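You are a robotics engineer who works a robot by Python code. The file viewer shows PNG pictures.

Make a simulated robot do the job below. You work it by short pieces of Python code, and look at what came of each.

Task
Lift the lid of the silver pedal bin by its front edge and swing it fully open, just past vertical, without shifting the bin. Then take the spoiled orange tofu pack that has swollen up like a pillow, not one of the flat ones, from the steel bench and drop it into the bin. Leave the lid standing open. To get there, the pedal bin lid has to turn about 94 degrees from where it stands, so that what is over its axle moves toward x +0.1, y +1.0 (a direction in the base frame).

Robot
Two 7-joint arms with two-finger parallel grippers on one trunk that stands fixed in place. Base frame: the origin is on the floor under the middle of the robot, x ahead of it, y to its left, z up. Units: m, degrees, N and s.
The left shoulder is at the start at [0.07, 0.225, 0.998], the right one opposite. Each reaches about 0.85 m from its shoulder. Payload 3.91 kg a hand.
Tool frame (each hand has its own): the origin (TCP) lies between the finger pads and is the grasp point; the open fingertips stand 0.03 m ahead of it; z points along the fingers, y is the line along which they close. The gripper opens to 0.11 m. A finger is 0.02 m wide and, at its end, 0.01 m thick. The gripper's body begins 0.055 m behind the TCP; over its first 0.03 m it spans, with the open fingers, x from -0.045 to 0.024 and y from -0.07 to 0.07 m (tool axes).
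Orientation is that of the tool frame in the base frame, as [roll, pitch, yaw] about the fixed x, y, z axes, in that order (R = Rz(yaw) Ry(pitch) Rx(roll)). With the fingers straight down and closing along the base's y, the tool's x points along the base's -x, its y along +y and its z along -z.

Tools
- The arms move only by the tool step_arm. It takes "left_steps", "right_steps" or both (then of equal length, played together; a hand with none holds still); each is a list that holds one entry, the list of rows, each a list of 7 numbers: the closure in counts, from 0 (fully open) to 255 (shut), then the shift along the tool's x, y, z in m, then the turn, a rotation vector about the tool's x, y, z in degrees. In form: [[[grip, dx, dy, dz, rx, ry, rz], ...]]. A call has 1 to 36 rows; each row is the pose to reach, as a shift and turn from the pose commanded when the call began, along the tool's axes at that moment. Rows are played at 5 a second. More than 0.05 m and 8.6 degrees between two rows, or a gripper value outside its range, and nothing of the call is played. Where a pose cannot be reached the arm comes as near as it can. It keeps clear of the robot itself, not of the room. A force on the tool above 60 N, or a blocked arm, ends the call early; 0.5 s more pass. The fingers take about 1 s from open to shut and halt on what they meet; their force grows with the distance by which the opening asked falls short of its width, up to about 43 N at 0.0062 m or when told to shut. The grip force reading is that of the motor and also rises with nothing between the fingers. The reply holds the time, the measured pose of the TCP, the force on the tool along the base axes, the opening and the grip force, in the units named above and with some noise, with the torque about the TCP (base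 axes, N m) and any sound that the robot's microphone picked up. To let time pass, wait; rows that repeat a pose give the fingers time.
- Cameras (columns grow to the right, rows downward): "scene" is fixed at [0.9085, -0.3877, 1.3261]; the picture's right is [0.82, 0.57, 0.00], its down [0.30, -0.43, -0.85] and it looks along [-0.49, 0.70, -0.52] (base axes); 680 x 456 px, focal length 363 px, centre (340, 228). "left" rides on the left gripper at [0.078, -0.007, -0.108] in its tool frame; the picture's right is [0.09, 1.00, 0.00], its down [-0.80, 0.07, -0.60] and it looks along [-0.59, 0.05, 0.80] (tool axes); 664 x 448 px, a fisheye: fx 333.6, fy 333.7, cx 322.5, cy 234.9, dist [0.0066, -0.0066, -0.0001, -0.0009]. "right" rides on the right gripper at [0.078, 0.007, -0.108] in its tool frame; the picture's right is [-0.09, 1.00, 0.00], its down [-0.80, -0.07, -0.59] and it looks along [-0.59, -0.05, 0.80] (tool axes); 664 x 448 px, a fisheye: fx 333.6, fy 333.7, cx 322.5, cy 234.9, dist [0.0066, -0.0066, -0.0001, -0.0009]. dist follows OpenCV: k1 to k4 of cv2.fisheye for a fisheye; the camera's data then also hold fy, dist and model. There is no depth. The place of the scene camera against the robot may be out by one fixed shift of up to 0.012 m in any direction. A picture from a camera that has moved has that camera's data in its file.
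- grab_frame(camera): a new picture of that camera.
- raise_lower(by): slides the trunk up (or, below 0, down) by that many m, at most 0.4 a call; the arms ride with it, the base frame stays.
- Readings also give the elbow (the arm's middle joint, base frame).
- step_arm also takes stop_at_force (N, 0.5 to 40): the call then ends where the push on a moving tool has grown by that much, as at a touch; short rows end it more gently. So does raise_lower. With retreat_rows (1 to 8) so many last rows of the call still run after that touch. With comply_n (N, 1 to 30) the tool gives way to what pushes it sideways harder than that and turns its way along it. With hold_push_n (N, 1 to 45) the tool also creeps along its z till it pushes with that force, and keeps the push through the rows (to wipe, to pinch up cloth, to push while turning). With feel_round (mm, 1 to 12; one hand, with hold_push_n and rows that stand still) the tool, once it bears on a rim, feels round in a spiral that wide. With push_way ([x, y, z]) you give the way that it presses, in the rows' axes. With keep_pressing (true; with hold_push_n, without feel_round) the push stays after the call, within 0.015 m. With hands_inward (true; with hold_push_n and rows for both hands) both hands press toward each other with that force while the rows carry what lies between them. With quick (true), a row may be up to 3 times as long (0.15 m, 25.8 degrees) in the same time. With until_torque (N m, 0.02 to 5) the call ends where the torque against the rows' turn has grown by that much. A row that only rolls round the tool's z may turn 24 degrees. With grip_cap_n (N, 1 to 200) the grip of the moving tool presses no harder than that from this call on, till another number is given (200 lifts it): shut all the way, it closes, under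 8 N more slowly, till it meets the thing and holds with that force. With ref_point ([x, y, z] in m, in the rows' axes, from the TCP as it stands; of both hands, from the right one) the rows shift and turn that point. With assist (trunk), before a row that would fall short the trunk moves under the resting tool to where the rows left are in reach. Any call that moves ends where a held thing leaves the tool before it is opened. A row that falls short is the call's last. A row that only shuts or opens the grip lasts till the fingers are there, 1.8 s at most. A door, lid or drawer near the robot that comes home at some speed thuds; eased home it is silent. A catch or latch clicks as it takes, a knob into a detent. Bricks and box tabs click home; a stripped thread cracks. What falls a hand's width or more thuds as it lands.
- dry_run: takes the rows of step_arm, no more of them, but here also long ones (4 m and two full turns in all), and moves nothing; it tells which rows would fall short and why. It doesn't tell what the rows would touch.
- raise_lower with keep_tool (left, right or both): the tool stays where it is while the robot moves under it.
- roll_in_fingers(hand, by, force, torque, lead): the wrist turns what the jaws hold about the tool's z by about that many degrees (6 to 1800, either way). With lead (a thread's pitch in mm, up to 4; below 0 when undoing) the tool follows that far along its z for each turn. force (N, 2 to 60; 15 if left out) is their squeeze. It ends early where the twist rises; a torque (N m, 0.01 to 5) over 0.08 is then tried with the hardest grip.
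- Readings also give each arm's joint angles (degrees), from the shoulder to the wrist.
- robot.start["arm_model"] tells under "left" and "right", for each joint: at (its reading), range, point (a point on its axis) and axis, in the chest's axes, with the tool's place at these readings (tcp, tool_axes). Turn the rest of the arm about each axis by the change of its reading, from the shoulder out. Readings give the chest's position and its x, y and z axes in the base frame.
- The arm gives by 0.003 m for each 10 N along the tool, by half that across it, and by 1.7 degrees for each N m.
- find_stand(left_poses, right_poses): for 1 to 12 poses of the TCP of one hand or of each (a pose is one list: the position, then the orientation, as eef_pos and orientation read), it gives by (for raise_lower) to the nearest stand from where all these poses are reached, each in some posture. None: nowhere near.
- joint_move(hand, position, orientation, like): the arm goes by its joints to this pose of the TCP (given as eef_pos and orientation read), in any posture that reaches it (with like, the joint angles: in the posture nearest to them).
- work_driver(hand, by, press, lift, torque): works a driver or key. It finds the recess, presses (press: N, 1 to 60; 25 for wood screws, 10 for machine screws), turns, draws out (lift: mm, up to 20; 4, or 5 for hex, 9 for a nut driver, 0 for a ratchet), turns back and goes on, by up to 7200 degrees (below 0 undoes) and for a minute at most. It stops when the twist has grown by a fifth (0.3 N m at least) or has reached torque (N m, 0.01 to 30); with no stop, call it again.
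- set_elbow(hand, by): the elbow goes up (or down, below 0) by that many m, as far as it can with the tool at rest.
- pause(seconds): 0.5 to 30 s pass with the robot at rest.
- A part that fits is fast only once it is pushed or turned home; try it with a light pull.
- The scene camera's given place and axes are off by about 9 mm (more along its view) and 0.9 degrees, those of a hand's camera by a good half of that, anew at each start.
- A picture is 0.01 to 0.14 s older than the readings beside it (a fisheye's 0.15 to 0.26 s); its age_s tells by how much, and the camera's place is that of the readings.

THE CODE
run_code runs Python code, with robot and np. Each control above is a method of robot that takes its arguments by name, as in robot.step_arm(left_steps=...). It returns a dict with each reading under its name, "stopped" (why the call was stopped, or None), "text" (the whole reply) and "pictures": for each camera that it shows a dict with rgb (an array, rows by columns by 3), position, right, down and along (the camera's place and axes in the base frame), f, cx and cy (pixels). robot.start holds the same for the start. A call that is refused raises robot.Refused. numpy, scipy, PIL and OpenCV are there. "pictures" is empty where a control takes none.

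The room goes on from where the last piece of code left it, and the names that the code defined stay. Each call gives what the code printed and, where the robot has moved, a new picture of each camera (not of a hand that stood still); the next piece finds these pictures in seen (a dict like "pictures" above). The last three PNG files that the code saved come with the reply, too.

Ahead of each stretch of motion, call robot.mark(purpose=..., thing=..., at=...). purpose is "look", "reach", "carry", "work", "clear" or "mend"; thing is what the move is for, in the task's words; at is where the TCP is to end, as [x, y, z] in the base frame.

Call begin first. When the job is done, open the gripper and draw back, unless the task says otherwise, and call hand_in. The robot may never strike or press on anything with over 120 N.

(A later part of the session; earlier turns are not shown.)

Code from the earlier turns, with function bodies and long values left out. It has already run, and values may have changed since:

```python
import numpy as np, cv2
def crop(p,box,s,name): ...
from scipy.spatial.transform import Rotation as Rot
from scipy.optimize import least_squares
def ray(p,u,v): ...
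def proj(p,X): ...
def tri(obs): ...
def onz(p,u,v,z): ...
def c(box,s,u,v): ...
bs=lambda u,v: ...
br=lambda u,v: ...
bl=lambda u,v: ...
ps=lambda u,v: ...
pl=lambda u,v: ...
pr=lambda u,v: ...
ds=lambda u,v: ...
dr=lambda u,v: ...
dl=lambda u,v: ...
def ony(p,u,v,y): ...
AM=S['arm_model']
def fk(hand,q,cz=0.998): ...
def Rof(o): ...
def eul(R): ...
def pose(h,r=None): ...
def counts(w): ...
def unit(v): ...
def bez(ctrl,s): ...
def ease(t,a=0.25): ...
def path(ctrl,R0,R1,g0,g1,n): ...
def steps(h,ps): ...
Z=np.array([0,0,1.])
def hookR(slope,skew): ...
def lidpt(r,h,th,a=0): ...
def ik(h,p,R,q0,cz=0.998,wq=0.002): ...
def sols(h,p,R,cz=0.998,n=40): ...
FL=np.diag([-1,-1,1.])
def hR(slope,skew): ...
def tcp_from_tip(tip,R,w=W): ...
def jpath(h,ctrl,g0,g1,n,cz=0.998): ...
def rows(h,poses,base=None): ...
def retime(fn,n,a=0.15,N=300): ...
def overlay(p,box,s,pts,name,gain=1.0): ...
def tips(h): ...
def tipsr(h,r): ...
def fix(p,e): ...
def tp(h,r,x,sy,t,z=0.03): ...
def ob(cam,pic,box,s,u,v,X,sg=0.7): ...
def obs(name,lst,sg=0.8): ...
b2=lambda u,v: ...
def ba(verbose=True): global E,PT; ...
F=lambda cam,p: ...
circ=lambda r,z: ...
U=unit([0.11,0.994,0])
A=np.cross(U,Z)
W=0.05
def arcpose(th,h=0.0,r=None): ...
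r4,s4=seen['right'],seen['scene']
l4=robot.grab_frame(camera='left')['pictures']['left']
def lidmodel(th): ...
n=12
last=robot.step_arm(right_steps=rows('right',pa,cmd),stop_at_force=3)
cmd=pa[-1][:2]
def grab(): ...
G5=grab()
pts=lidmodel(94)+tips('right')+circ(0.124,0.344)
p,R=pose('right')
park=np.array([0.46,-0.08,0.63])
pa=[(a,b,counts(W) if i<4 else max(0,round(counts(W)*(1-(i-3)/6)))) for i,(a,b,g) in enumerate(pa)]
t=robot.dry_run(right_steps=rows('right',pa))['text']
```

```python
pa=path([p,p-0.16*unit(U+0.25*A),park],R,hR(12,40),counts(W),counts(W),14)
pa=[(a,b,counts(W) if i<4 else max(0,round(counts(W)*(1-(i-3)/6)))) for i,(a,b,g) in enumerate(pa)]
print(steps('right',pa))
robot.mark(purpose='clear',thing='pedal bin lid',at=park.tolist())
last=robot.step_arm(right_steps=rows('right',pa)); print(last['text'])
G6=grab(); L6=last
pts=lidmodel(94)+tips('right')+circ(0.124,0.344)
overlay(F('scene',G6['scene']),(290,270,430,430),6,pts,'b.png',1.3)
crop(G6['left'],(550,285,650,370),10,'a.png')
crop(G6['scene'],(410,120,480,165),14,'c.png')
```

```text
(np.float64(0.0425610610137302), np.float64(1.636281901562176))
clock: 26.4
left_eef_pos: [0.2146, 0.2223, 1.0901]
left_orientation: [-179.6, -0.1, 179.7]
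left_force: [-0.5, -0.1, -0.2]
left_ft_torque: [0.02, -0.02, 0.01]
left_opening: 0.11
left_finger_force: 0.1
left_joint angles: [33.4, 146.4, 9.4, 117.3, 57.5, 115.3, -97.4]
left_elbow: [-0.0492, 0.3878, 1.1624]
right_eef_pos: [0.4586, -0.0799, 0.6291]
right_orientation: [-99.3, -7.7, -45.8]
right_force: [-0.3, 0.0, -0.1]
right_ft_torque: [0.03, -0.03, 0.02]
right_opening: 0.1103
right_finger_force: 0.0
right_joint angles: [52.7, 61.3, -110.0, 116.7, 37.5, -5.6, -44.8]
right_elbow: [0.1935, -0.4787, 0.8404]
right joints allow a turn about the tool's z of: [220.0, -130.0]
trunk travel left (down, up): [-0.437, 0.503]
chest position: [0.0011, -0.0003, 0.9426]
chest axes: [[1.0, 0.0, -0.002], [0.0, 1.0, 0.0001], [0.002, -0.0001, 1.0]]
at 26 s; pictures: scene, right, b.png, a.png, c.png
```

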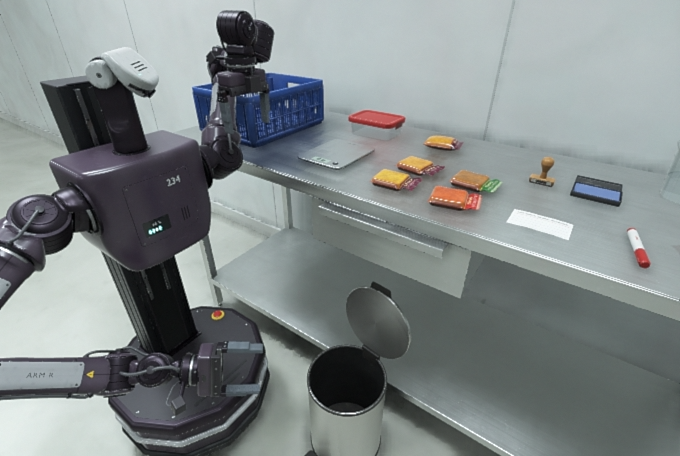

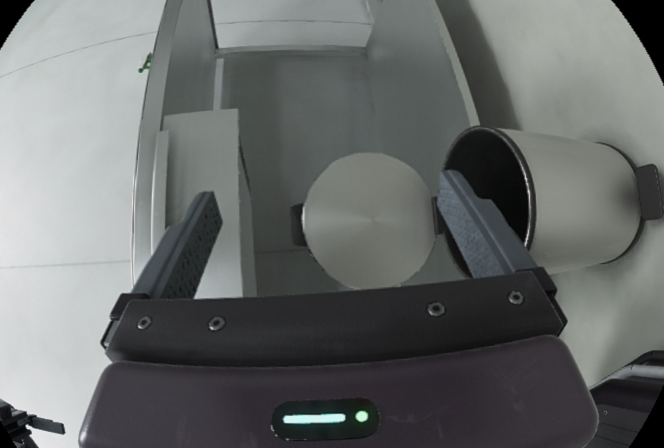

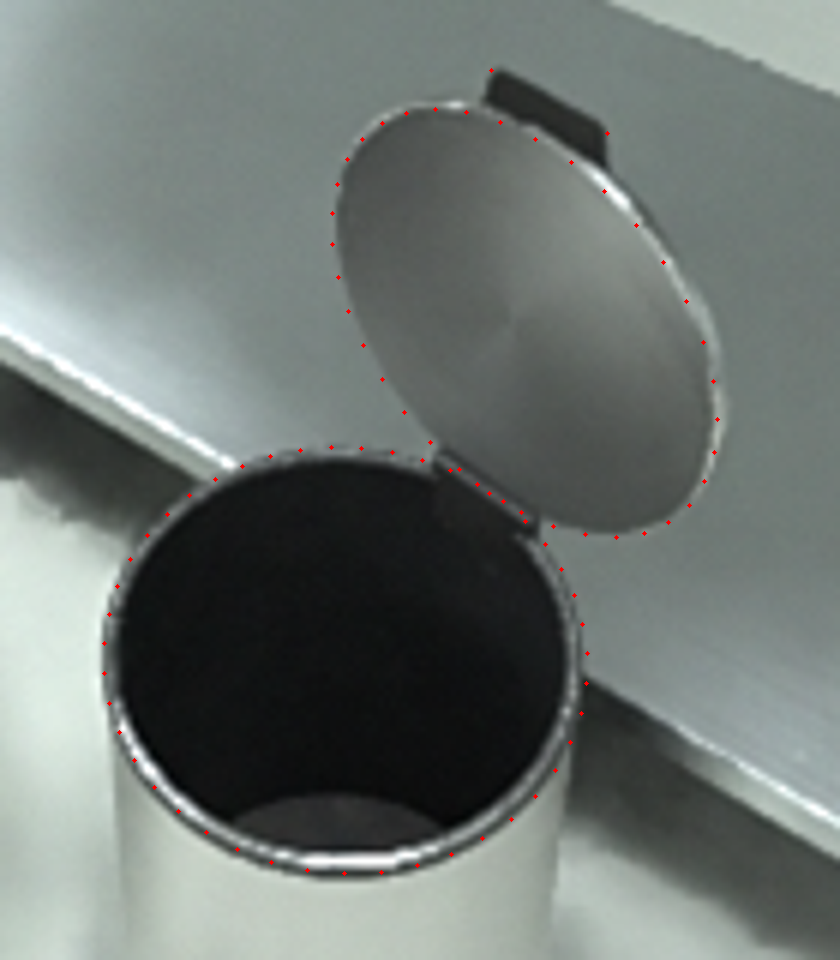

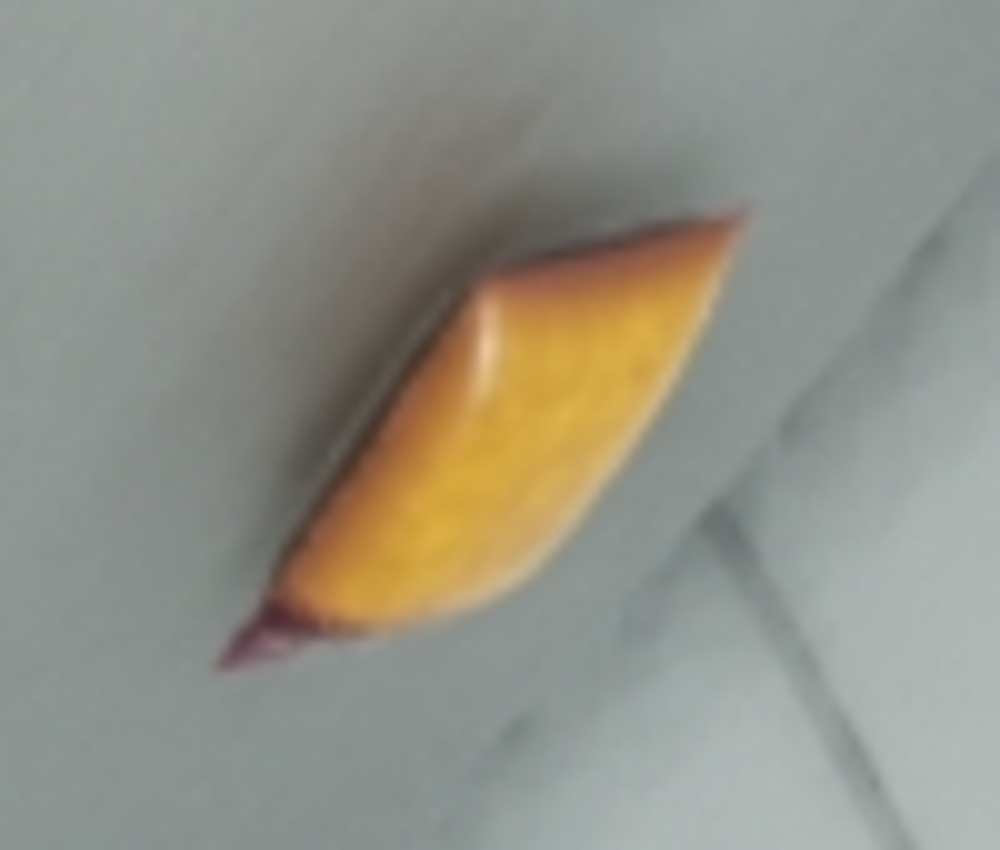

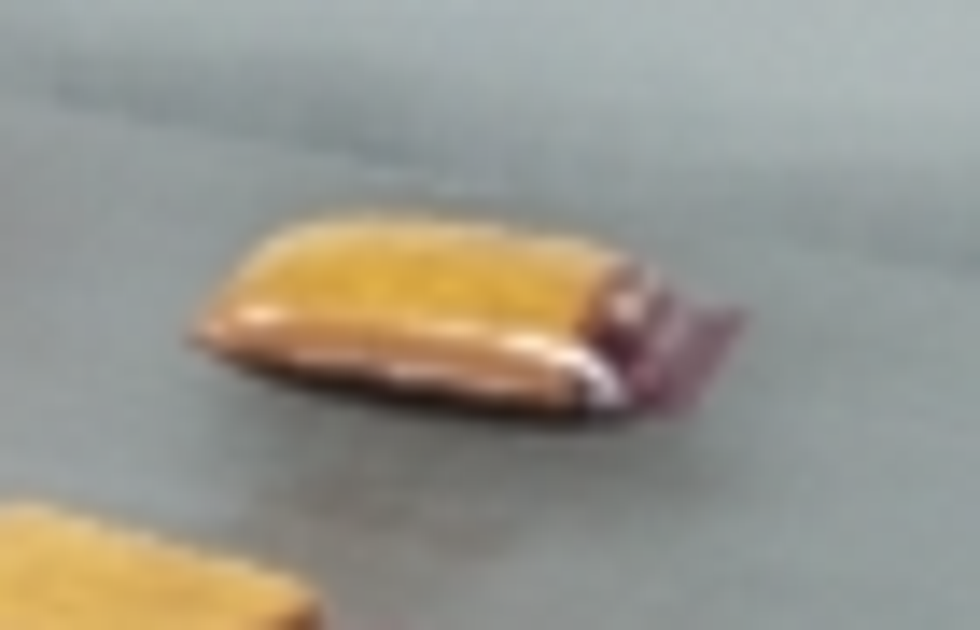

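```python
fl=F('left',G6['left']); fs=F('scene',G6['scene'])
a_=lambda u,v:(fl,)+c((550,285),10,u,v); s_=lambda u,v:(fs,)+c((410,120),14,u,v)
print(tri([a_(483,280),s_(185,335)]),tri([a_(217,670),s_(685,412)]))
print('-x+y',onz(*a_(750,207),0.918),'tab+y',onz(*s_(748,313),0.918),'body end',onz(*s_(620,395),0.918),onz(*a_(268,595),0.918))
print('box',onz(fs,388,140,0.90),onz(fs,399,133,0.90),onz(fs,353,133,0.90)); b=onz(fs,388,140,0.90); print(ony(fs,389,126,b[1]))
print('scale',onz(fs,337,170,0.90),onz(fs,374,151,0.90))
def graspR(yaw,tilt,side=0):
    y_=np.radians(yaw); d=np.array([np.cos(y_),np.sin(y_),0]); n=np.cross(Z,d); t=np.radians(tilt)
    z=d*np.sin(t)-Z*np.cos(t); R=np.array([np.cross(n,z),n,z]).T
    return Rot.from_rotvec(d*np.radians(side)).as_matrix()@R
gp=np.array([0.50,0.797,0.932])
for zs in (1.10,1.15):
  for flip in (0,1):
    R=graspR(10,45,3)@(FL if flip else np.eye(3)); print(zs,flip)
    for q in sols('left',gp,R,zs,n=24): print(q.round(0),fk('left',q,zs)[2][3])
```

```text
(array([0.466, 0.75 , 0.919]), [0.0008, 0.0008]) (array([0.583, 0.768, 0.919]), [0.0006, 0.0006])
-x+y [0.452 0.831 0.918] tab+y [0.569 0.851 0.918] body end [0.565 0.776 0.918] [0.559 0.764 0.918]
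box [0.326 0.765 0.9  ] [0.321 0.862 0.9  ] [0.178 0.758 0.9  ]
[0.326 0.765 0.951]
scale [0.336 0.434 0.9  ] [0.343 0.638 0.9  ]
1.1 0
[ 113.   79. -121.   37.  -46.   27.   70.] [0.143 0.516 1.121]
[ 87.  75. -73.  25. -60.  14.  50.] [0.164 0.51  1.102]
[ 87.  75. -73.  25. -60.  14.  49.] [0.165 0.51  1.102]
[ 81.  70. -36.  12. -66.  -9.  28.] [0.186 0.502 1.098]
[-37. 113. -18.  48.   8.  37. 124.] [0.152 0.503 1.18 ]
[-34. 110. -11.  48.  -4.  37. 112.] [0.142 0.508 1.172]
[ 69.  69.  -6.  15. -66. -26.  18.] [0.18  0.504 1.08 ]
[-34. 108.  -6.  47. -10.  37. 106.] [0.138 0.51  1.167]
[ 66.  68.   2.  16. -65. -30.  16.] [0.179 0.504 1.074]
[ 56.  64.  27.  21. -62. -45.   8.] [0.182 0.499 1.049]
[ 52.  56.  49.  30. -55. -62.  -5.] [0.199 0.483 1.017]
[ 52.  56.  49.  30. -55. -63.  -6.] [0.199 0.483 1.017]
[ 52.  52.  56.  35. -48. -70. -15.] [0.213 0.471 1.004]
[  82.   44.   67.   30.   55.  -62. -123.] [0.27  0.448 1.08 ]
[  95.   64.  121.    2.   66.   -2. -154.] [0.187 0.502 1.102]
[118.  59. 138.  31.  53.  22. 172.] [0.205 0.488 1.156]
[118.  59. 138.  31.  53.  22. 172.] [0.205 0.488 1.156]
1.1 1
[  90.   76.  -80.   28.  -58.   17. -127.] [0.16  0.512 1.105]
[  89.   76.  -78.   27.  -58.   16. -128.] [0.161 0.511 1.104]
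[-62. 122. -42.  31.  53.  21.  -8.] [0.205 0.487 1.156]
[-57. 121. -38.  36.  48.  26. -15.] [0.199 0.488 1.165]
[-36. 113. -18.  48.   7.  37. -57.] [0.151 0.503 1.18 ]
[-36. 112. -17.  48.   5.  37. -59.] [0.149 0.504 1.178]
[-34. 110. -11.  48.  -4.  37. -68.] [0.142 0.508 1.172]
[  56.   64.   27.   21.  -62.  -45. -172.] [0.182 0.499 1.048]
[ -63.  101.   53.   38.  -44.   28. -108.] [0.141 0.516 1.124]
[ 65.  39.  61.  45.  25. -79.  92.] [0.274 0.428 1.015]
[ 60.  39.  62.  48.   6. -81. 110.] [0.266 0.428 0.999]
[ 54.  45.  63.  43. -31. -78. 146.] [0.238 0.449 0.991]
[ 54.  44.  63.  44. -29. -78. 144.] [0.24  0.447 0.991]
[ 58.  40.  63.  48.  -6. -81. 121.] [0.259 0.432 0.992]
[ 58.  40.  63.  48.  -6. -81. 122.] [0.259 0.432 0.992]
[ 78.  43.  64.  33.  51. -67.  63.] [0.274 0.443 1.067]
[ 80.  44.  66.  32.  53. -65.  60.] [0.273 0.445 1.073]
[ 97.  55.  94.  15.  66. -26.  33.] [0.226 0.481 1.12 ]
[127.  60. 146.  39.  41.  30. -23.] [0.191 0.49  1.173]
[129.  60. 147.  40.  38.  31. -26.] [0.188 0.491 1.175]
[129.  60. 147.  40.  38.  31. -26.] [0.188 0.491 1.175]
1.15 0
[ 117.   79. -144.   42.  -25.   32.   87.] [0.139 0.517 1.169]
[ 102.   80. -119.   39.  -34.   29.   77.] [0.141 0.517 1.156]
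[ 82.  79. -88.  34. -44.  24.  65.] [0.148 0.515 1.141]
[ 81.  78. -85.  33. -45.  24.  63.] [0.149 0.515 1.14 ]
[-54. 113. -15.  43.  23.  33. 136.] [0.173 0.503 1.202]
[ 59.  67.   3.  14. -61. -24.  14.] [0.181 0.501 1.107]
[ 48.  62.  33.  21. -58. -43.   3.] [0.181 0.494 1.075]
[-66. 101.  41.  42. -27.  32.  85.] [0.139 0.517 1.166]
[ 46.  57.  46.  26. -54. -52.  -5.] [0.188 0.485 1.057]
[ 46.  51.  58.  33. -46. -63. -17.] [0.204 0.469 1.037]
[ 48.  47.  63.  37. -39. -69. -27.] [0.218 0.456 1.029]
[ 48.  46.  64.  38. -36. -70. -30.] [0.222 0.453 1.027]
[ 48.  46.  64.  39. -35. -70. -31.] [0.223 0.452 1.026]
[ 52.  40.  68.  44. -15. -75. -53.] [0.247 0.432 1.024]
[  67.   40.   69.   38.   36.  -70. -105.] [0.275 0.431 1.073]
[  67.   40.   69.   38.   36.  -70. -105.] [0.275 0.431 1.074]
[  85.   63.  125.    2.   62.   -7. -154.] [0.189 0.5   1.13 ]
[106.  61. 147.  28.  52.  18. 171.] [0.207 0.491 1.174]
[106.  61. 147.  28.  52.  18. 171.] [0.207 0.491 1.174]
1.15 1
[ 119.   79. -147.   43.  -24.   33.  -91.] [0.139 0.517 1.171]
[ 118.   79. -145.   42.  -25.   32.  -92.] [0.139 0.517 1.169]
[  69.   72.  -47.   19.  -59.    8. -141.] [0.176 0.505 1.125]
[-66. 118. -26.  35.  43.  25. -22.] [0.198 0.494 1.189]
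[-65. 118. -26.  36.  42.  26. -23.] [0.197 0.495 1.19 ]
[-56. 114. -17.  42.  27.  32. -41.] [0.178 0.501 1.201]
[-53. 113. -14.  43.  21.  33. -46.] [0.171 0.503 1.202]
[-51. 111. -10.  44.  14.  34. -54.] [0.163 0.506 1.202]
[-49. 108.  -3.  45.   4.  35. -64.] [0.153 0.51  1.197]
[-49. 108.  -3.  45.   3.  35. -64.] [0.152 0.51  1.197]
[-50. 105.   9.  45.  -9.  35. -77.] [0.143 0.514 1.187]
[  52.   64.   20.   18.  -60.  -34. -172.] [0.179 0.498 1.09 ]
[  52.   64.   21.   18.  -60.  -34. -172.] [0.179 0.498 1.09 ]
[-66. 101.  42.  41. -28.  32. -95.] [0.139 0.517 1.165]
[ 46.  56.  49.  28. -53. -55. 172.] [0.192 0.481 1.051]
[ 46.  56.  49.  28. -53. -55. 172.] [0.192 0.481 1.051]
[ 68.  40.  69.  38.  37. -70.  75.] [0.275 0.431 1.074]
[ 94.  60. 134.  16.  61.   4.  11.] [0.208 0.492 1.148]
[106.  61. 147.  28.  52.  18.  -9.] [0.207 0.491 1.174]
[106.  61. 147.  28.  52.  18.  -9.] [0.207 0.491 1.174]
[106.  61. 147.  28.  52.  18.  -9.] [0.207 0.491 1.174]
at 26 s; pictures: none, as the robot has not moved
```

```python
BOX={'bench':([-0.45,0.322,0.85],[1.4,1.0,0.90]),'drawer':([0.313,0.33,0.70],[0.785,0.8,0.86]),'handle':([0.365,0.295,0.825],[0.735,0.34,0.852]),
 'crate':([-0.32,0.43,0.9],[-0.005,0.83,1.065]),'box':([0.165,0.75,0.9],[0.34,0.875,0.962]),'scale':([0.17,0.43,0.9],[0.345,0.64,0.92]),
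 'packs':([0.46,0.39,0.9],[0.76,0.63,0.925]),'wall':([-1,1.0,0],[2,1.1,2]),'lid':([0.425,0.32,0.35],[0.68,0.39,0.62]),'bin':([0.41,0.08,0],[0.665,0.335,0.35])}
BN=list(BOX); BL=np.array([BOX[k][0] for k in BN]); BH=np.array([BOX[k][1] for k in BN])
GP=np.array([[x,y,0.03,0] for x in(-.01,.01) for y in(-.065,.065)]+[[x,y,z,0] for x in(-.045,.024) for y in(-.07,.07) for z in(-.055,-.11)]+[[0.082,-0.007,-0.114,0.02],[0.06,0,-0.135,0.02],[-0.045,0,-0.10,0.03]])
def spheres(q,zs):
    p,R,J,ax=fk('left',q,zs); out=[]
    for a,b,r in ((J[1],J[3],0.058),(J[3],J[5],0.048),(J[5],J[6],0.05)):
        for s in np.linspace(0,1,7): out.append(np.r_[a+(b-a)*s,r])
    for sg in(-1,1): out.append(np.r_[J[5]+sg*0.03*ax[5],0.045])
    return np.r_[np.array(out),np.c_[p+GP[:,:3]@R.T,GP[:,3]]]
def clear(q,zs,skip=()):
    s=spheres(q,zs); d=np.linalg.norm(np.maximum(0,np.maximum(BL[None]-s[:,None,:3],s[:,None,:3]-BH[None])),axis=2)-s[:,3:]
    for i in skip: d[i]=9
    i,j=np.unravel_index(d.argmin(),d.shape); return round(float(d.min()),3),BN[j],int(i)
ql=np.array(last['left_joint angles'])
def evaljm(qa,qb,zs):
    Fs=[fk('left',qa+(qb-qa)*s,zs) for s in np.linspace(0,1,25)]; Ps=np.array([f[0] for f in Fs])
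    u=unit(Ps[-1]-Ps[0]); t=np.clip((Ps-Ps[0])@u,0,np.linalg.norm(Ps[-1]-Ps[0])); dev=np.linalg.norm(Ps-Ps[0]-t[:,None]*u,axis=1).max()
    rot=sum(np.degrees(Rot.from_matrix(a[1].T@b[1]).magnitude()) for a,b in zip(Fs,Fs[1:]))
    return 'dev %.2f sink %.2f len %.2f rot %.0f'%(dev,min(Ps[0,2],Ps[-1,2])-Ps[:,2].min(),np.linalg.norm(np.diff(Ps,axis=0),axis=1).sum(),rot),min(clear(qa+(qb-qa)*s,zs) for s in np.linspace(0,1,25))
gp=np.array([0.498,0.796,0.933]); pg=gp+[-0.035,-0.02,0.085]
for zs in (1.12,):
  for flip in (0,1):
    R=graspR(9.2,38,4)@(FL if flip else np.eye(3)); print(zs,flip)
    for q in sols('left',pg,R,zs,n=36):
        q2,e1,e2=ik('left',gp,R,q,zs)
        print(q.round(0),*evaljm(ql,q,zs),'|',q2.round(0),round(e1,3),clear(q2,zs,range(23,27)))
```

```text
[-47. 117. -18.  43.  13.  41. 131.] 0.0 (0.008, 'box', 35)
[-10. 111. -10.  53. -42.  36.  86.] dev 0.25 sink 0.00 len 0.90 rot 353 (0.075, 'box', 35) | [-47. 110.   7.  42. -20.  40. 100.] 0.0 (0.008, 'box', 35)
[ 74.  73.  -9.  27. -81. -36.  34.] dev 0.45 sink 0.00 len 1.34 rot 356 (0.042, 'crate', 4) | [ 76.  66.  -0.   7. -60. -42.   6.] 0.0 (0.008, 'box', 35)
[ 70.  72.   2.  27. -81. -43.  31.] dev 0.47 sink 0.00 len 1.40 rot 356 (0.043, 'crate', 4) | [ 72.  66.   6.  10. -59. -44.   5.] 0.0 (0.008, 'box', 35)
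[ 68.  70.   8.  27. -81. -47.  29.] dev 0.49 sink 0.00 len 1.43 rot 356 (0.044, 'crate', 4) | [ 69.  65.  10.  11. -59. -46.   5.] 0.0 (0.008, 'box', 35)
[-20. 104.  16.  46. -58.  26.  70.] dev 0.30 sink 0.00 len 0.99 rot 351 (0.075, 'box', 35) | [-55. 108.  25.  38. -33.  38.  87.] 0.0 (0.008, 'box', 35)
[-24. 103.  23.  44. -61.  23.  68.] dev 0.31 sink 0.00 len 1.01 rot 351 (0.075, 'box', 35) | [-57. 108.  30.  36. -36.  37.  84.] 0.0 (0.008, 'box', 35)
[  66.   44.   41.   49.   51.  -93. -103.] dev 0.59 sink 0.00 len 1.78 rot 359 (0.023, 'wall', 24) | [ 69.  43.  55.  35.  38. -75. -98.] 0.0 (0.008, 'box', 35)
[ 61.  58.  48.  35. -74. -81.  11.] dev 0.56 sink 0.00 len 1.66 rot 357 (0.038, 'wall', 26) | [ 55.  58.  41.  25. -52. -64.  -7.] 0.0 (0.008, 'box', 35)
[ 58.  40.  53.  59.   4. -96. -62.] dev 0.57 sink 0.00 len 1.75 rot 354 (0.029, 'wall', 26) | [ 57.  42.  57.  44.   2. -81. -63.] 0.0 (0.008, 'box', 35)
[ 58.  40.  54.  59.   1. -96. -59.] dev 0.57 sink 0.00 len 1.75 rot 354 (0.029, 'wall', 26) | [ 57.  42.  57.  44.   0. -81. -61.] 0.0 (0.008, 'box', 35)
[ 58.  41.  55.  59.  -3. -96. -56.] dev 0.57 sink 0.00 len 1.75 rot 353 (0.029, 'wall', 26) | [ 56.  42.  57.  44.  -3. -81. -58.] 0.0 (0.008, 'box', 35)
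[ 58.  42.  59.  56. -28. -96. -35.] dev 0.58 sink 0.00 len 1.74 rot 354 (0.029, 'wall', 26) | [ 54.  46.  57.  41. -23. -79. -39.] 0.0 (0.008, 'box', 35)
[ 58.  42.  59.  56. -28. -96. -35.] dev 0.58 sink 0.00 len 1.74 rot 354 (0.029, 'wall', 26) | [ 54.  46.  57.  41. -23. -79. -39.] 0.0 (0.008, 'box', 35)
[ 113.   47.   87.   29.   79.  -15. -159.] dev 0.67 sink 0.08 len 2.02 rot 376 (-0.026, 'crate', 20) | [  92.   55.   72.    6.   60.  -41. -127.] 0.0 (0.008, 'box', 35)
[ 122.   47.  103.   36.   73.    7. -170.] dev 0.67 sink 0.13 len 2.02 rot 379 (-0.05, 'crate', 17) | [  98.   63.  144.   10.   61.   25. -172.] 0.001 (0.008, 'box', 35)
[136.  48. 118.  46.  58.  27. 172.] dev 0.66 sink 0.20 len 2.03 rot 278 (-0.05, 'crate', 14) | [115.  59. 146.  30.  47.  33. 167.] 0.0 (0.008, 'box', 35)
[136.  48. 118.  46.  58.  27. 172.] dev 0.66 sink 0.20 len 2.03 rot 278 (-0.05, 'crate', 14) | [115.  59. 146.  30.  47.  33. 167.] 0.0 (0.008, 'box', 35)
[136.  48. 118.  46.  58.  27. 172.] dev 0.66 sink 0.20 len 2.03 rot 278 (-0.05, 'crate', 14) | [115.  59. 146.  30.  47.  33. 167.] 0.0 (0.008, 'box', 35)
[141.  48. 122.  50.  51.  31. 165.] dev 0.66 sink 0.21 len 2.03 rot 273 (-0.05, 'box', 20) | [117.  59. 147.  31.  45.  33. 164.] 0.0 (0.008, 'box', 35)
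[160.  54. 138.  59.  12.  42. 132.] dev 0.67 sink 0.29 len 2.08 rot 262 (-0.05, 'bench', 14) | [118.  59. 147.  32.  44.  34. 163.] 0.0 (0.008, 'box', 35)
1.12 1
[ 134.   80. -121.   39.  -70.   13. -122.] dev 0.24 sink 0.00 len 0.92 rot 236 (0.0, 'crate', 6) | [ 107.   72. -122.   28.  -49.   32. -111.] 0.0 (0.036, 'box', 37)
[ 117.   80.  -95.   35.  -74.    5. -128.] dev 0.28 sink 0.00 len 0.98 rot 237 (0.015, 'crate', 6) | [  99.   69. -106.   19.  -57.   28. -122.] 0.0 (0.036, 'box', 37)
[ 108.   79.  -80.   33.  -76.   -0. -131.] dev 0.31 sink 0.00 len 1.02 rot 240 (0.022, 'crate', 6) | [  98.   67. -103.   16.  -58.   27. -124.] 0.0 (0.036, 'box', 37)
[ 107.   79.  -78.   33.  -76.   -1. -131.] dev 0.31 sink 0.00 len 1.03 rot 240 (0.023, 'crate', 5) | [  98.   67. -102.   15.  -58.   27. -124.] 0.0 (0.036, 'box', 37)
[-45. 132. -63.  45.  60.  25.  -6.] dev 0.18 sink 0.00 len 0.79 rot 199 (0.078, 'packs', 24) | [-66. 121. -34.  28.  49.  32. -11.] 0.0 (0.036, 'box', 37)
[  94.   78.  -56.   31.  -78.  -10. -136.] dev 0.35 sink 0.00 len 1.12 rot 246 (0.032, 'crate', 4) | [  97.   66. -101.   14.  -59.   27. -126.] 0.0 (0.036, 'box', 37)
[  90.   78.  -47.   30.  -79.  -14. -138.] dev 0.37 sink 0.00 len 1.15 rot 249 (0.034, 'crate', 4) | [  97.   66. -100.   13.  -59.   27. -126.] 0.0 (0.036, 'box', 37)
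[-23. 127. -44.  58.  19.  41. -43.] dev 0.19 sink 0.00 len 0.80 rot 198 (0.081, 'box', 37) | [-49. 118. -22.  42.  19.  40. -43.] 0.0 (0.036, 'box', 37)
[-19. 126. -41.  59.  11.  42. -49.] dev 0.19 sink 0.00 len 0.80 rot 198 (0.081, 'box', 37) | [-48. 117. -19.  43.  13.  41. -48.] 0.0 (0.036, 'box', 37)
[-12. 120. -29.  59. -15.  42. -71.] dev 0.21 sink 0.00 len 0.83 rot 198 (0.081, 'box', 37) | [-45. 114.  -8.  44.  -4.  41. -65.] 0.0 (0.036, 'box', 37)
[ -14.  107.    2.   49.  -51.   31. -102.] dev 0.27 sink 0.00 len 0.94 rot 203 (0.081, 'box', 37) | [-50. 109.  15.  40. -27.  39. -86.] 0.0 (0.036, 'box', 37)
[  70.   71.    2.   27.  -81.  -44. -149.] dev 0.48 sink 0.00 len 1.40 rot 277 (0.043, 'crate', 4) | [  76.   66.   -3.    8.  -61.  -40. -172.] 0.001 (0.036, 'box', 37)
[ -18.  105.   12.   47.  -57.   27. -108.] dev 0.29 sink 0.00 len 0.98 rot 205 (0.081, 'box', 37) | [-53. 108.  22.  38. -31.  38. -91.] 0.0 (0.036, 'box', 37)
[ -24.  103.   24.   44.  -61.   23. -113.] dev 0.31 sink 0.00 len 1.02 rot 207 (0.081, 'box', 37) | [-58. 108.  30.  36. -36.  37. -96.] 0.0 (0.036, 'box', 37)
[ 74.  45.  39.  41.  66. -89.  62.] dev 0.60 sink 0.00 len 1.82 rot 364 (0.015, 'wall', 25) | [ 74.  44.  57.  30.  47. -69.  72.] 0.0 (0.037, 'box', 37)
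[ 75.  45.  39.  40.  68. -87.  60.] dev 0.60 sink 0.00 len 1.83 rot 362 (0.014, 'wall', 25) | [ 75.  44.  57.  29.  48. -68.  71.] 0.0 (0.037, 'box', 37)
[ 72.  45.  39.  43.  63. -90.  66.] dev 0.60 sink 0.00 len 1.81 rot 367 (0.016, 'wall', 25) | [ 73.  44.  56.  31.  45. -71.  74.] 0.0 (0.037, 'box', 37)
[ 60.  41.  48.  57.  26. -96. 100.] dev 0.58 sink 0.00 len 1.76 rot 396 (0.028, 'wall', 23) | [ 61.  41.  55.  42.  20. -80. 100.] 0.0 (0.037, 'box', 37)
[ 59.  41.  49.  58.  20. -96. 105.] dev 0.58 sink 0.00 len 1.76 rot 400 (0.029, 'wall', 23) | [ 60.  41.  56.  42.  16. -80. 104.] 0.0 (0.037, 'box', 37)
[ 95.  46.  54.  28.  80. -59.  39.] dev 0.64 sink 0.01 len 1.93 rot 334 (0.0, 'box', 24) | [ 86.  50.  65.  16.  57. -53.  57.] 0.0 (0.036, 'box', 37)
[ 60.  49.  59.  46. -58. -92. 172.] dev 0.58 sink 0.00 len 1.72 rot 452 (0.041, 'wall', 23) | [ 53.  52.  51.  33. -42. -73. 161.] 0.0 (0.037, 'box', 37)
[ 60.  49.  59.  46. -58. -92. 172.] dev 0.58 sink 0.00 len 1.72 rot 452 (0.041, 'wall', 23) | [ 53.  52.  51.  33. -42. -73. 161.] 0.0 (0.037, 'box', 37)
[ 59.  44.  60.  55. -36. -95. 152.] dev 0.58 sink 0.00 len 1.74 rot 437 (0.038, 'wall', 23) | [ 53.  47.  56.  39. -29. -78. 147.] 0.0 (0.037, 'box', 37)
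[ -49.  100.   64.   38.  -71.   11. -124.] dev 0.36 sink 0.00 len 1.15 rot 215 (0.081, 'box', 37) | [ -66.  108.   46.   32.  -44.   34. -105.] 0.0 (0.036, 'box', 37)
[ -56.  100.   75.   36.  -72.    8. -126.] dev 0.38 sink 0.00 len 1.18 rot 218 (0.081, 'box', 37) | [ -66.  108.   46.   32.  -44.   34. -105.] 0.0 (0.036, 'box', 37)
[116.  47.  94.  32.  77.  -6.  17.] dev 0.67 sink 0.10 len 2.02 rot 298 (-0.037, 'crate', 20) | [105.  61. 143.  18.  57.  27.   0.] 0.0 (0.036, 'box', 37)
[118.  47.  96.  33.  76.  -2.  15.] dev 0.67 sink 0.11 len 2.02 rot 296 (-0.048, 'crate', 20) | [106.  60. 143.  19.  57.  28.  -0.] 0.0 (0.036, 'box', 37)
[143.  49. 124.  51.  48.  33. -18.] dev 0.66 sink 0.22 len 2.03 rot 281 (-0.05, 'box', 20) | [117.  59. 147.  31.  45.  33. -16.] 0.0 (0.036, 'box', 37)
[151.  50. 130.  55.  34.  38. -30.] dev 0.66 sink 0.25 len 2.05 rot 279 (-0.05, 'bench', 19) | [117.  59. 147.  32.  45.  33. -16.] 0.0 (0.036, 'box', 37)
[158.  53. 136.  58.  18.  41. -44.] dev 0.67 sink 0.28 len 2.07 rot 279 (-0.05, 'bench', 14) | [118.  59. 147.  32.  44.  34. -17.] 0.0 (0.036, 'box', 37)
at 26 s; pictures: none, as the robot has not moved
```

```python
import time
Rg=graspR(9.2,38,4)@FL
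def track(h,ps,q,zs):
    out=[]
    for p,R,g in ps:
        q,e1,e2=ik(h,p,R,q,zs); out.append((q,e1,e2))
    return out
for zs in (1.17,):
  for q0 in ([140,80,-135,42,-65,20,-117],[117,80,-95,35,-74,5,-128],[94,78,-56,31,-78,-10,-136],[-20,126,-41,59,11,42,-49]):
    qp,e1,_=ik('left',pg,Rg,np.array(q0,float),zs); print('\nPRE',qp.round(0),e1,*evaljm(ql,qp,zs))
    qg=track('left',path([pg,gp],Rg,Rg,0,0,5),qp,zs)[-1]; print('grasp',qg[0].round(0),qg[1:])
    for yaw,tilt in ((-10,30),(-50,30)):
        Rd=graspR(yaw,tilt)@FL
        ps=path([gp,gp+[-0.02,-0.03,0.2],[0.52,0.35,1.15],[0.55,0.05,1.15],[0.54,0.15,0.85],[0.535,0.19,0.60]],Rg,Rd,0,0,24)
        tr=track('left',ps,qg[0],zs)
        print(yaw,tilt,'err',round(max(t[1] for t in tr),3),round(max(t[2] for t in tr),1),'clear',min(clear(t[0],zs) for t in tr[3:]),'end',tr[-1][0].round(0),fk('left',tr[-1][0],zs)[2][3],'lowered',min(clear(tr[-1][0],zs-d) for d in np.linspace(0,0.19,5)))
```

```text
PRE [ 139.   84. -135.   46.  -61.   16. -117.] 3.970544083001073e-06 dev 0.23 sink 0.00 len 0.92 rot 234 (0.038, 'crate', 6)
grasp [ 106.   74. -135.   35.  -32.   35.  -96.] (np.float64(8.788011999947276e-06), np.float64(0.001797460802407949))
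-10 30 err 0.0 0.0 clear (-0.002, 'handle', 11) end [  74.   26. -140.   74.   -9.  -22.  -50.] [0.33  0.343 1.078] lowered (-0.058, 'bench', 6)
-50 30 err 0.0 0.0 clear (-0.033, 'handle', 11) end [  71.   31. -137.   67.   -1.    5.  -92.] [0.315 0.367 1.071] lowered (-0.058, 'bench', 5)

PRE [ 110.   84.  -98.   43.  -65.   10. -122.] 9.515777146981047e-06 dev 0.27 sink 0.00 len 0.96 rot 231 (0.062, 'crate', 6)
grasp [  89.   71. -103.   24.  -47.   29. -115.] (np.float64(9.919343840486097e-06), np.float64(0.002852629392221858))
-10 30 err 0.0 0.0 clear (-0.015, 'bench', 10) end [  65.   33. -123.   74.  -13.  -24.  -64.] [0.302 0.374 1.05 ] lowered (-0.058, 'bench', 5)
-50 30 err 0.0 0.0 clear (-0.043, 'bench', 10) end [  62.   36. -118.   66.  -12.    4. -106.] [0.289 0.389 1.045] lowered (-0.058, 'bench', 4)

PRE [  80.   83.  -59.   40.  -70.    3. -128.] 3.228521328219706e-05 dev 0.32 sink 0.00 len 1.05 rot 232 (0.078, 'crate', 4)
grasp [  85.   66.  -92.   12.  -54.   28. -125.] (np.float64(6.117548668296609e-05), np.float64(0.020176048991068993))
-10 30 err 0.0 0.0 clear (-0.015, 'bench', 10) end [  65.   33. -123.   74.  -13.  -24.  -64.] [0.301 0.374 1.05 ] lowered (-0.058, 'bench', 5)
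-50 30 err 0.0 0.0 clear (-0.048, 'bench', 10) end [  57.   38. -107.   66.  -18.    3. -114.] [0.274 0.395 1.03 ] lowered (-0.058, 'bench', 4)

PRE [-24. 122. -39.  60.  12.  37. -51.] 2.2540853381187313e-06 dev 0.20 sink 0.00 len 0.84 rot 199 (0.081, 'box', 37)
grasp [-60. 114.  -8.  40.  14.  38. -49.] (np.float64(1.3313627151653027e-05), np.float64(0.0028339792825304963))
-10 30 err 0.172 8.0 clear (-0.02, 'bench', 22) end [-66. 147.  11. 108.  -2. -13. -41.] [0.31  0.385 1.256] lowered (-0.048, 'handle', 11)
-50 30 err 0.171 4.3 clear (-0.03, 'handle', 37) end [-66. 147.   9. 105.   4.  -2. -78.] [0.309 0.385 1.256] lowered (-0.048, 'bench', 11)
at 26 s; pictures: none, as the robot has not moved
```

```python
def jac(h,q,zs):
    p,R,J,ax=fk(h,q,zs); return p,R,np.r_[np.cross(ax,p-J).T,ax.T]
def dists(q,zs):
    s=spheres(q,zs); return (np.linalg.norm(np.maximum(0,np.maximum(BL[None]-s[:,None,:3],s[:,None,:3]-BH[None])),axis=2)-s[:,3:]).min(1)
lo,hi=np.array(AM['left']['range']).T
def opt_carry(qa,zs,zs_end,qb0,drop=np.array([0.53,0.19,0.41]),nf=60):
    ss=np.linspace(0,1,15)
    def f(x):
        cp=[qa]+list(x.reshape(3,7)); Q=np.array([bez(cp,s) for s in ss]); r=[]; Fs=[jac('left',q,zs) for q in Q]
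        for i in range(len(Q)-1):
            dq=np.radians(Q[i+1]-Q[i]); Jm=(Fs[i][2]+Fs[i+1][2])/2
            r+=list(12*(dq-np.linalg.pinv(Jm)@Jm@dq))+list(0.7*dq)+list(6*(Fs[i+1][0]-Fs[i][0]))+list(1.2*Rot.from_matrix(Fs[i][1].T@Fs[i+1][1]).as_rotvec())
            r+=list(30*np.maximum(0,0.075-dists(Q[i+1],zs)))+list(0.1*np.maximum(0,np.maximum(lo+10-Q[i+1],Q[i+1]-hi+10)))+[0.05*max(0,30-Q[i+1][3])]
        p,R,_=Fs[-1]; r+=list(60*(p-drop-[0,0,zs-zs_end]))+[20*max(0,R[2,2]+0.87),5*max(0,abs(R[2,1])-0.1),60*max(0,fk('left',Q[-1],zs)[2][3][1]-0.215)]
        return np.array(r)
    x0=np.ravel([qa+(qb0-qa)*s for s in (1/3,2/3,1)])
    s=least_squares(f,x0,max_nfev=nf,x_scale=10); return [qa]+list(s.x.reshape(3,7)),s.cost
res={}
for nm,q0,zg,qb in (('A',[-40,120,-20,43,13,41,-48],1.08,[30,-5,0,50,0,-70,-60]),('B',[106,74,-135,35,-32,35,-96],1.17,[30,-5,0,50,0,-70,-130])):
    t0=time.time(); qa,e1,_=ik('left',gp,Rg,np.array(q0,float),zg); zs=1.28
    cp,cost=opt_carry(qa,zs,0.95,np.array(qb,float),nf=30); res[nm]=cp; print(nm,e1,cost,time.time()-t0)
    ps=[fk('left',bez(cp,s),zs)[:2]+(0,) for s in np.linspace(0,1,31)]; tr=track('left',ps,qa,zs)
    for s,(p,R,_),t in list(zip(np.linspace(0,1,31),ps,tr))[::3]: print(p,R[:,2],R[:,1],bez(cp,s).round(0),t[0].round(0),clear(t[0],zs))
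```

```text
A 1.3688391771123886e-06 2.4914009956135663 6.690284013748169
[0.498 0.796 1.133] [ 0.599  0.153 -0.786] [ 0.159 -0.985 -0.07 ] [-41. 119. -23.  44.  12.  44. -48.] [-41. 119. -23.  44.  12.  44. -48.] (0.135, 'wall', 25)
[0.585 0.72  1.125] [ 0.88   0.094 -0.466] [ 0.208 -0.958  0.2  ] [-40. 112.  -8.  58.  18.  21. -43.] [-40. 112.  -8.  58.  18.  21. -43.] (0.189, 'packs', 37)
[0.613 0.657 1.136] [ 0.964  0.182 -0.196] [ 0.256 -0.838  0.482] [-35. 103.  -1.  75.  20.  -1. -40.] [-35. 104.  -2.  75.  21.  -1. -39.] (0.158, 'packs', 27)
[0.603 0.598 1.132] [ 0.936  0.339 -0.096] [ 0.304 -0.638  0.708] [-27.  94.  -1.  92.  20. -23. -39.] [-27.  96.  -3.  91.  21. -23. -37.] (0.132, 'packs', 27)
[0.578 0.529 1.112] [ 0.871  0.465 -0.159] [ 0.368 -0.403  0.838] [-17.  84.  -5. 107.  18. -43. -40.] [-30.  94.   1. 106.  20. -45. -28.] (0.113, 'packs', 27)
[0.553 0.448 1.087] [ 0.806  0.506 -0.307] [ 0.453 -0.192  0.871] [ -6.  72. -13. 118.  15. -60. -42.] [-45. 100.  19. 118.  -3. -62.   0.] (0.092, 'packs', 23)
[0.541 0.367 1.065] [ 0.745  0.476 -0.468] [ 0.556 -0.055  0.829] [  6.  60. -22. 122.  10. -75. -44.] [-66. 118.  50. 119. -61. -61.  61.] (0.071, 'packs', 23)
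[0.547 0.295 1.04 ] [ 0.668  0.428 -0.609] [0.672 0.005 0.74 ] [ 16.  46. -30. 119.   6. -87. -47.] [-66. 138.  49. 114. -72. -45.  83.] (0.075, 'bench', 23)
[0.574 0.237 0.995] [ 0.535  0.414 -0.736] [0.801 0.027 0.598] [ 25.  32. -36. 106.   3. -94. -49.] [-66. 147.  46. 105. -61. -28.  77.] (0.071, 'bench', 25)
[0.599 0.199 0.903] [ 0.281  0.444 -0.851] [0.932 0.085 0.352] [ 32.  17. -39.  80.   0. -96. -51.] [-66. 147.  37. 101. -44. -13.  68.] (0.061, 'handle', 25)
[0.531 0.188 0.74 ] [-0.184  0.468 -0.864] [ 0.969  0.234 -0.079] [ 35.   1. -35.  39.   0. -92. -52.] [-66. 147.  23. 105. -32.   1.  74.] (0.013, 'handle', 26)
B 1.0449090372546264e-06 2.1447979374777217 6.465948820114136
[0.498 0.796 1.043] [ 0.599  0.153 -0.786] [ 0.16  -0.985 -0.07 ] [ 106.   74. -135.   35.  -32.   35.  -96.] [ 106.   74. -135.   35.  -32.   35.  -96.] (0.109, 'bench', 24)
[0.583 0.711 1.032] [ 0.666  0.232 -0.709] [ 0.197 -0.971 -0.133] [ 106.   74. -130.   55.  -26.   11.  -88.] [ 106.   74. -130.   55.  -26.   11.  -87.] (0.074, 'packs', 24)
[0.647 0.628 1.045] [ 0.732  0.353 -0.583] [ 0.289 -0.935 -0.203] [ 104.   70. -127.   68.  -20.  -11.  -79.] [ 105.   70. -128.   68.  -20.  -11.  -79.] (0.082, 'packs', 24)
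[0.69  0.548 1.055] [ 0.776  0.464 -0.427] [ 0.404 -0.886 -0.228] [ 100.   62. -126.   75.  -15.  -32.  -71.] [ 101.   62. -127.   75.  -15.  -32.  -70.] (0.094, 'packs', 24)
[0.717 0.466 1.053] [ 0.797  0.543 -0.266] [ 0.509 -0.84  -0.191] [  94.   52. -124.   76.  -11.  -51.  -63.] [  95.   52. -124.   76.  -11.  -51.  -63.] (0.082, 'packs', 37)
[0.729 0.377 1.038] [ 0.793  0.594 -0.133] [ 0.588 -0.804 -0.089] [  87.   40. -120.   73.   -7.  -68.  -57.] [  87.   40. -120.   73.   -7.  -68.  -56.] (0.077, 'bench', 37)
[0.722 0.286 1.01 ] [ 0.759  0.646 -0.077] [ 0.651 -0.757  0.063] [  78.   28. -114.   67.   -3.  -81.  -52.] [  78.   28. -114.   67.   -4.  -81.  -51.] (0.069, 'bench', 27)
[0.696 0.208 0.97 ] [ 0.678  0.721 -0.147] [ 0.733 -0.645  0.218] [  68.   17. -103.   60.   -1.  -90.  -49.] [  68.   17. -103.   60.   -1.  -90.  -48.] (0.067, 'bench', 23)
[0.656 0.16  0.915] [ 0.508  0.783 -0.359] [ 0.859 -0.427  0.282] [ 57.   8. -88.  52.   1. -96. -48.] [ 57.   8. -88.  52.   1. -96. -48.] (0.09, 'handle', 25)
[0.603 0.152 0.838] [ 0.199  0.735 -0.648] [ 0.979 -0.119  0.165] [ 46.   2. -65.  44.   2. -96. -50.] [ 46.   2. -65.  44.   2. -96. -51.] (0.107, 'handle', 25)
[0.531 0.189 0.74 ] [-0.194  0.463 -0.865] [ 0.972  0.213 -0.104] [ 35.   0. -35.  39.   2. -92. -56.] [ 35.   1. -35.  39.   1. -92. -55.] (0.074, 'handle', 35)
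at 26 s; pictures: none, as the robot has not moved
```

```python
def opt_jm(qa,zs,qb0,endres,margin=0.07,devmax=0.17):
    ss=np.linspace(0,1,15)
    def f(qb):
        Q=[qa+(qb-qa)*s for s in ss]; Fs=[fk('left',q,zs) for q in Q]; Ps=np.array([x[0] for x in Fs]); r=[]
        u=unit(Ps[-1]-Ps[0]); dev=np.linalg.norm(Ps-Ps[0]-((Ps-Ps[0])@u)[:,None]*u,axis=1)
        for i in range(len(Q)-1):
            r+=list(0.7*np.radians(Q[i+1]-Q[i]))+list(6*(Ps[i+1]-Ps[i]))+list(2.5*Rot.from_matrix(Fs[i][1].T@Fs[i+1][1]).as_rotvec())+list(30*np.maximum(0,margin-dists(Q[i+1],zs)))
        return np.r_[r,40*np.maximum(0,dev-devmax),endres(qb,*Fs[-1][:3])]
    s=least_squares(f,qb0,bounds=(lo+5,hi-5),x_scale=10,max_nfev=60); return s.x,s.cost
def show(qa,qb,zs):
    print(qa.round(0),qb.round(0),*evaljm(qa,qb,zs))
    for s in np.linspace(0,1,9):
        p,R,J,_=fk('left',qa+(qb-qa)*s,zs); print('  ',p,R[:,2],R[:,1],J[3],clear(qa+(qb-qa)*s,zs))
endd=lambda q,p,R,J:np.r_[25*(p[:2]-[0.54,0.17]),5*max(0,p[2]-1.0),20*max(0,0.85-p[2]),10*max(0,R[2,2]+0.75),60*max(0,J[3][1]-0.21)]
for nm in 'AB':
    qa=res[nm][0]
    qb,cost=opt_jm(qa,1.28,np.array([25,-5,0,70,0,-70,-80.]),endd); print('carry',nm,cost); show(qa,qb,1.28)
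endp=lambda q,p,R,J:np.r_[30*(p-pg),5*Rot.from_matrix(Rg.T@R).as_rotvec()]
for zs in (1.18,1.25):
    qb,cost=opt_jm(ql,zs,np.array([139,84,-135,46,-61,16,-117.]),endp,0.05); print('reach B',zs,cost); show(ql,qb,zs)
```

```text
carry A 7.466650631845978
[-41. 119. -23.  44.  12.  44. -48.] [  48.   -1.   -1.  109.   36. -110. -167.] dev 0.16 sink 0.10 len 0.79 rot 150 (0.041, 'packs', 37)
   [0.498 0.796 1.133] [ 0.599  0.153 -0.786] [ 0.159 -0.985 -0.07 ] [0.175 0.49  1.375] (0.135, 'wall', 25)
   [0.491 0.81  1.089] [ 0.816  0.235 -0.529] [ 0.228 -0.97  -0.081] [0.119 0.517 1.33 ] (0.119, 'box', 37)
   [0.506 0.793 1.053] [ 0.88   0.39  -0.271] [ 0.391 -0.919 -0.056] [0.085 0.525 1.265] (0.069, 'box', 37)
   [0.535 0.749 1.032] [ 0.81   0.574 -0.123] [ 0.582 -0.812  0.043] [0.078 0.512 1.192] (0.065, 'packs', 37)
   [0.573 0.681 1.03 ] [ 0.687  0.711 -0.147] [ 0.726 -0.663  0.184] [0.1   0.48  1.124] (0.046, 'packs', 37)
   [0.613 0.587 1.051] [ 0.612  0.723 -0.321] [ 0.789 -0.532  0.308] [0.145 0.43  1.074] (0.082, 'packs', 27)
   [0.643 0.471 1.101] [ 0.637  0.555 -0.535] [ 0.77  -0.493  0.406] [0.203 0.367 1.052] (0.088, 'scale', 6)
   [0.645 0.341 1.184] [ 0.722  0.214 -0.658] [ 0.64  -0.566  0.519] [0.261 0.295 1.059] (0.104, 'bench', 6)
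   [0.602 0.214 1.289] [ 0.755 -0.226 -0.616] [ 0.337 -0.672  0.659] [0.306 0.217 1.095] (0.163, 'bench', 6)
carry B 3.0632630419773954
[ 106.   74. -135.   35.  -32.   35.  -96.] [  34.  -11.   13.   82.  -79. -110.  -85.] dev 0.18 sink 0.00 len 0.91 rot 51 (0.052, 'packs', 24)
   [0.498 0.796 1.043] [ 0.599  0.153 -0.786] [ 0.16  -0.985 -0.07 ] [0.169 0.509 1.294] (0.109, 'bench', 24)
   [0.623 0.688 1.041] [ 0.605  0.176 -0.777] [ 0.12  -0.984 -0.13 ] [0.222 0.484 1.29 ] (0.078, 'packs', 24)
   [0.707 0.544 1.025] [ 0.606  0.161 -0.779] [ 0.067 -0.986 -0.152] [0.268 0.451 1.27 ] (0.061, 'packs', 24)
   [0.744 0.39  1.012] [ 0.604  0.124 -0.787] [ 0.017 -0.99  -0.142] [0.302 0.411 1.238] (0.067, 'packs', 23)
   [0.743 0.255 1.014] [ 0.599  0.078 -0.797] [-0.009 -0.995 -0.103] [0.322 0.367 1.198] (0.091, 'bench', 23)
   [0.719 0.162 1.029] [ 0.587  0.04  -0.808] [ 0.012 -0.999 -0.041] [0.326 0.32  1.154] (0.138, 'bench', 23)
   [0.688 0.122 1.042] [ 0.557  0.029 -0.83 ] [ 0.099 -0.995  0.032] [0.314 0.272 1.112] (0.159, 'bench', 6)
   [0.651 0.134 1.033] [ 0.48   0.056 -0.876] [ 0.259 -0.963  0.081] [0.288 0.223 1.074] (0.142, 'bench', 6)
   [0.595 0.18  0.986] [ 0.315  0.112 -0.943] [ 0.467 -0.883  0.051] [0.251 0.175 1.046] (0.096, 'bench', 25)
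reach B 1.18 5.324517912763742
[ 33. 146.   9. 117.  58. 115. -97.] [ 117.   70. -142.   24.  -49.   52. -112.] dev 0.18 sink 0.02 len 0.88 rot 222 (0.056, 'box', 37)
   [0.211 0.221 1.328] [ 0.001 -0.005 -1.   ] [ 0.003  1.    -0.005] [-0.053  0.388  1.402] (0.183, 'crate', 1)
   [0.241 0.291 1.381] [ 0.145 -0.493 -0.858] [-0.317  0.798 -0.513] [-0.066  0.432  1.351] (0.164, 'crate', 2)
   [0.279 0.396 1.402] [ 0.336 -0.789 -0.515] [-0.5    0.314 -0.807] [-0.062  0.469  1.297] (0.135, 'crate', 3)
   [0.332 0.511 1.369] [ 0.519 -0.838 -0.168] [-0.595 -0.213 -0.775] [-0.04   0.497  1.247] (0.104, 'crate', 4)
   [0.397 0.603 1.284] [ 0.683 -0.73   0.011] [-0.629 -0.596 -0.499] [-0.003  0.515  1.208] (0.079, 'crate', 4)
   [0.46  0.659 1.173] [ 0.81  -0.586 -0.036] [-0.584 -0.797 -0.154] [0.044 0.524 1.185] (0.071, 'crate', 6)
   [0.498 0.692 1.069] [ 0.854 -0.45  -0.26 ] [-0.44  -0.892  0.099] [0.093 0.525 1.179] (0.079, 'box', 37)
   [0.501 0.731 1.008] [ 0.787 -0.277 -0.551] [-0.222 -0.961  0.166] [0.139 0.517 1.191] (0.056, 'box', 37)
   [0.47  0.788 1.019] [ 0.621 -0.009 -0.784] [ 0.027 -0.999  0.033] [0.177 0.503 1.219] (0.082, 'box', 37)
reach B 1.25 5.324681729342745
[ 33. 146.   9. 117.  58. 115. -97.] [ 104.   74. -142.   29.  -22.   55.  -93.] dev 0.18 sink 0.00 len 0.88 rot 217 (0.063, 'box', 37)
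   [0.211 0.221 1.398] [ 0.001 -0.005 -1.   ] [ 0.003  1.    -0.005] [-0.053  0.388  1.472] (0.229, 'crate', 0)
   [0.244 0.289 1.443] [ 0.125 -0.473 -0.872] [-0.323  0.812 -0.487] [-0.062  0.43   1.426] (0.222, 'crate', 1)
   [0.284 0.388 1.457] [ 0.302 -0.767 -0.566] [-0.534  0.356 -0.767] [-0.058  0.466  1.377] (0.204, 'crate', 2)
   [0.335 0.496 1.421] [ 0.483 -0.84  -0.248] [-0.651 -0.155 -0.743] [-0.039  0.494  1.33 ] (0.179, 'crate', 3)
   [0.392 0.588 1.336] [ 0.651 -0.756 -0.068] [-0.685 -0.547 -0.48 ] [-0.008  0.513  1.29 ] (0.156, 'crate', 4)
   [0.446 0.648 1.223] [ 0.781 -0.618 -0.088] [-0.624 -0.769 -0.139] [0.032 0.523 1.261] (0.141, 'crate', 4)
   [0.479 0.688 1.109] [ 0.834 -0.476 -0.278] [-0.461 -0.879  0.122] [0.077 0.525 1.246] (0.11, 'box', 37)
   [0.486 0.729 1.03 ] [ 0.782 -0.302 -0.545] [-0.231 -0.953  0.197] [0.123 0.521 1.245] (0.066, 'box', 37)
   [0.471 0.792 1.016] [ 0.638 -0.038 -0.769] [ 0.006 -0.999  0.054] [0.165 0.51  1.258] (0.078, 'box', 37)
at 26 s; pictures: none, as the robot has not moved
```

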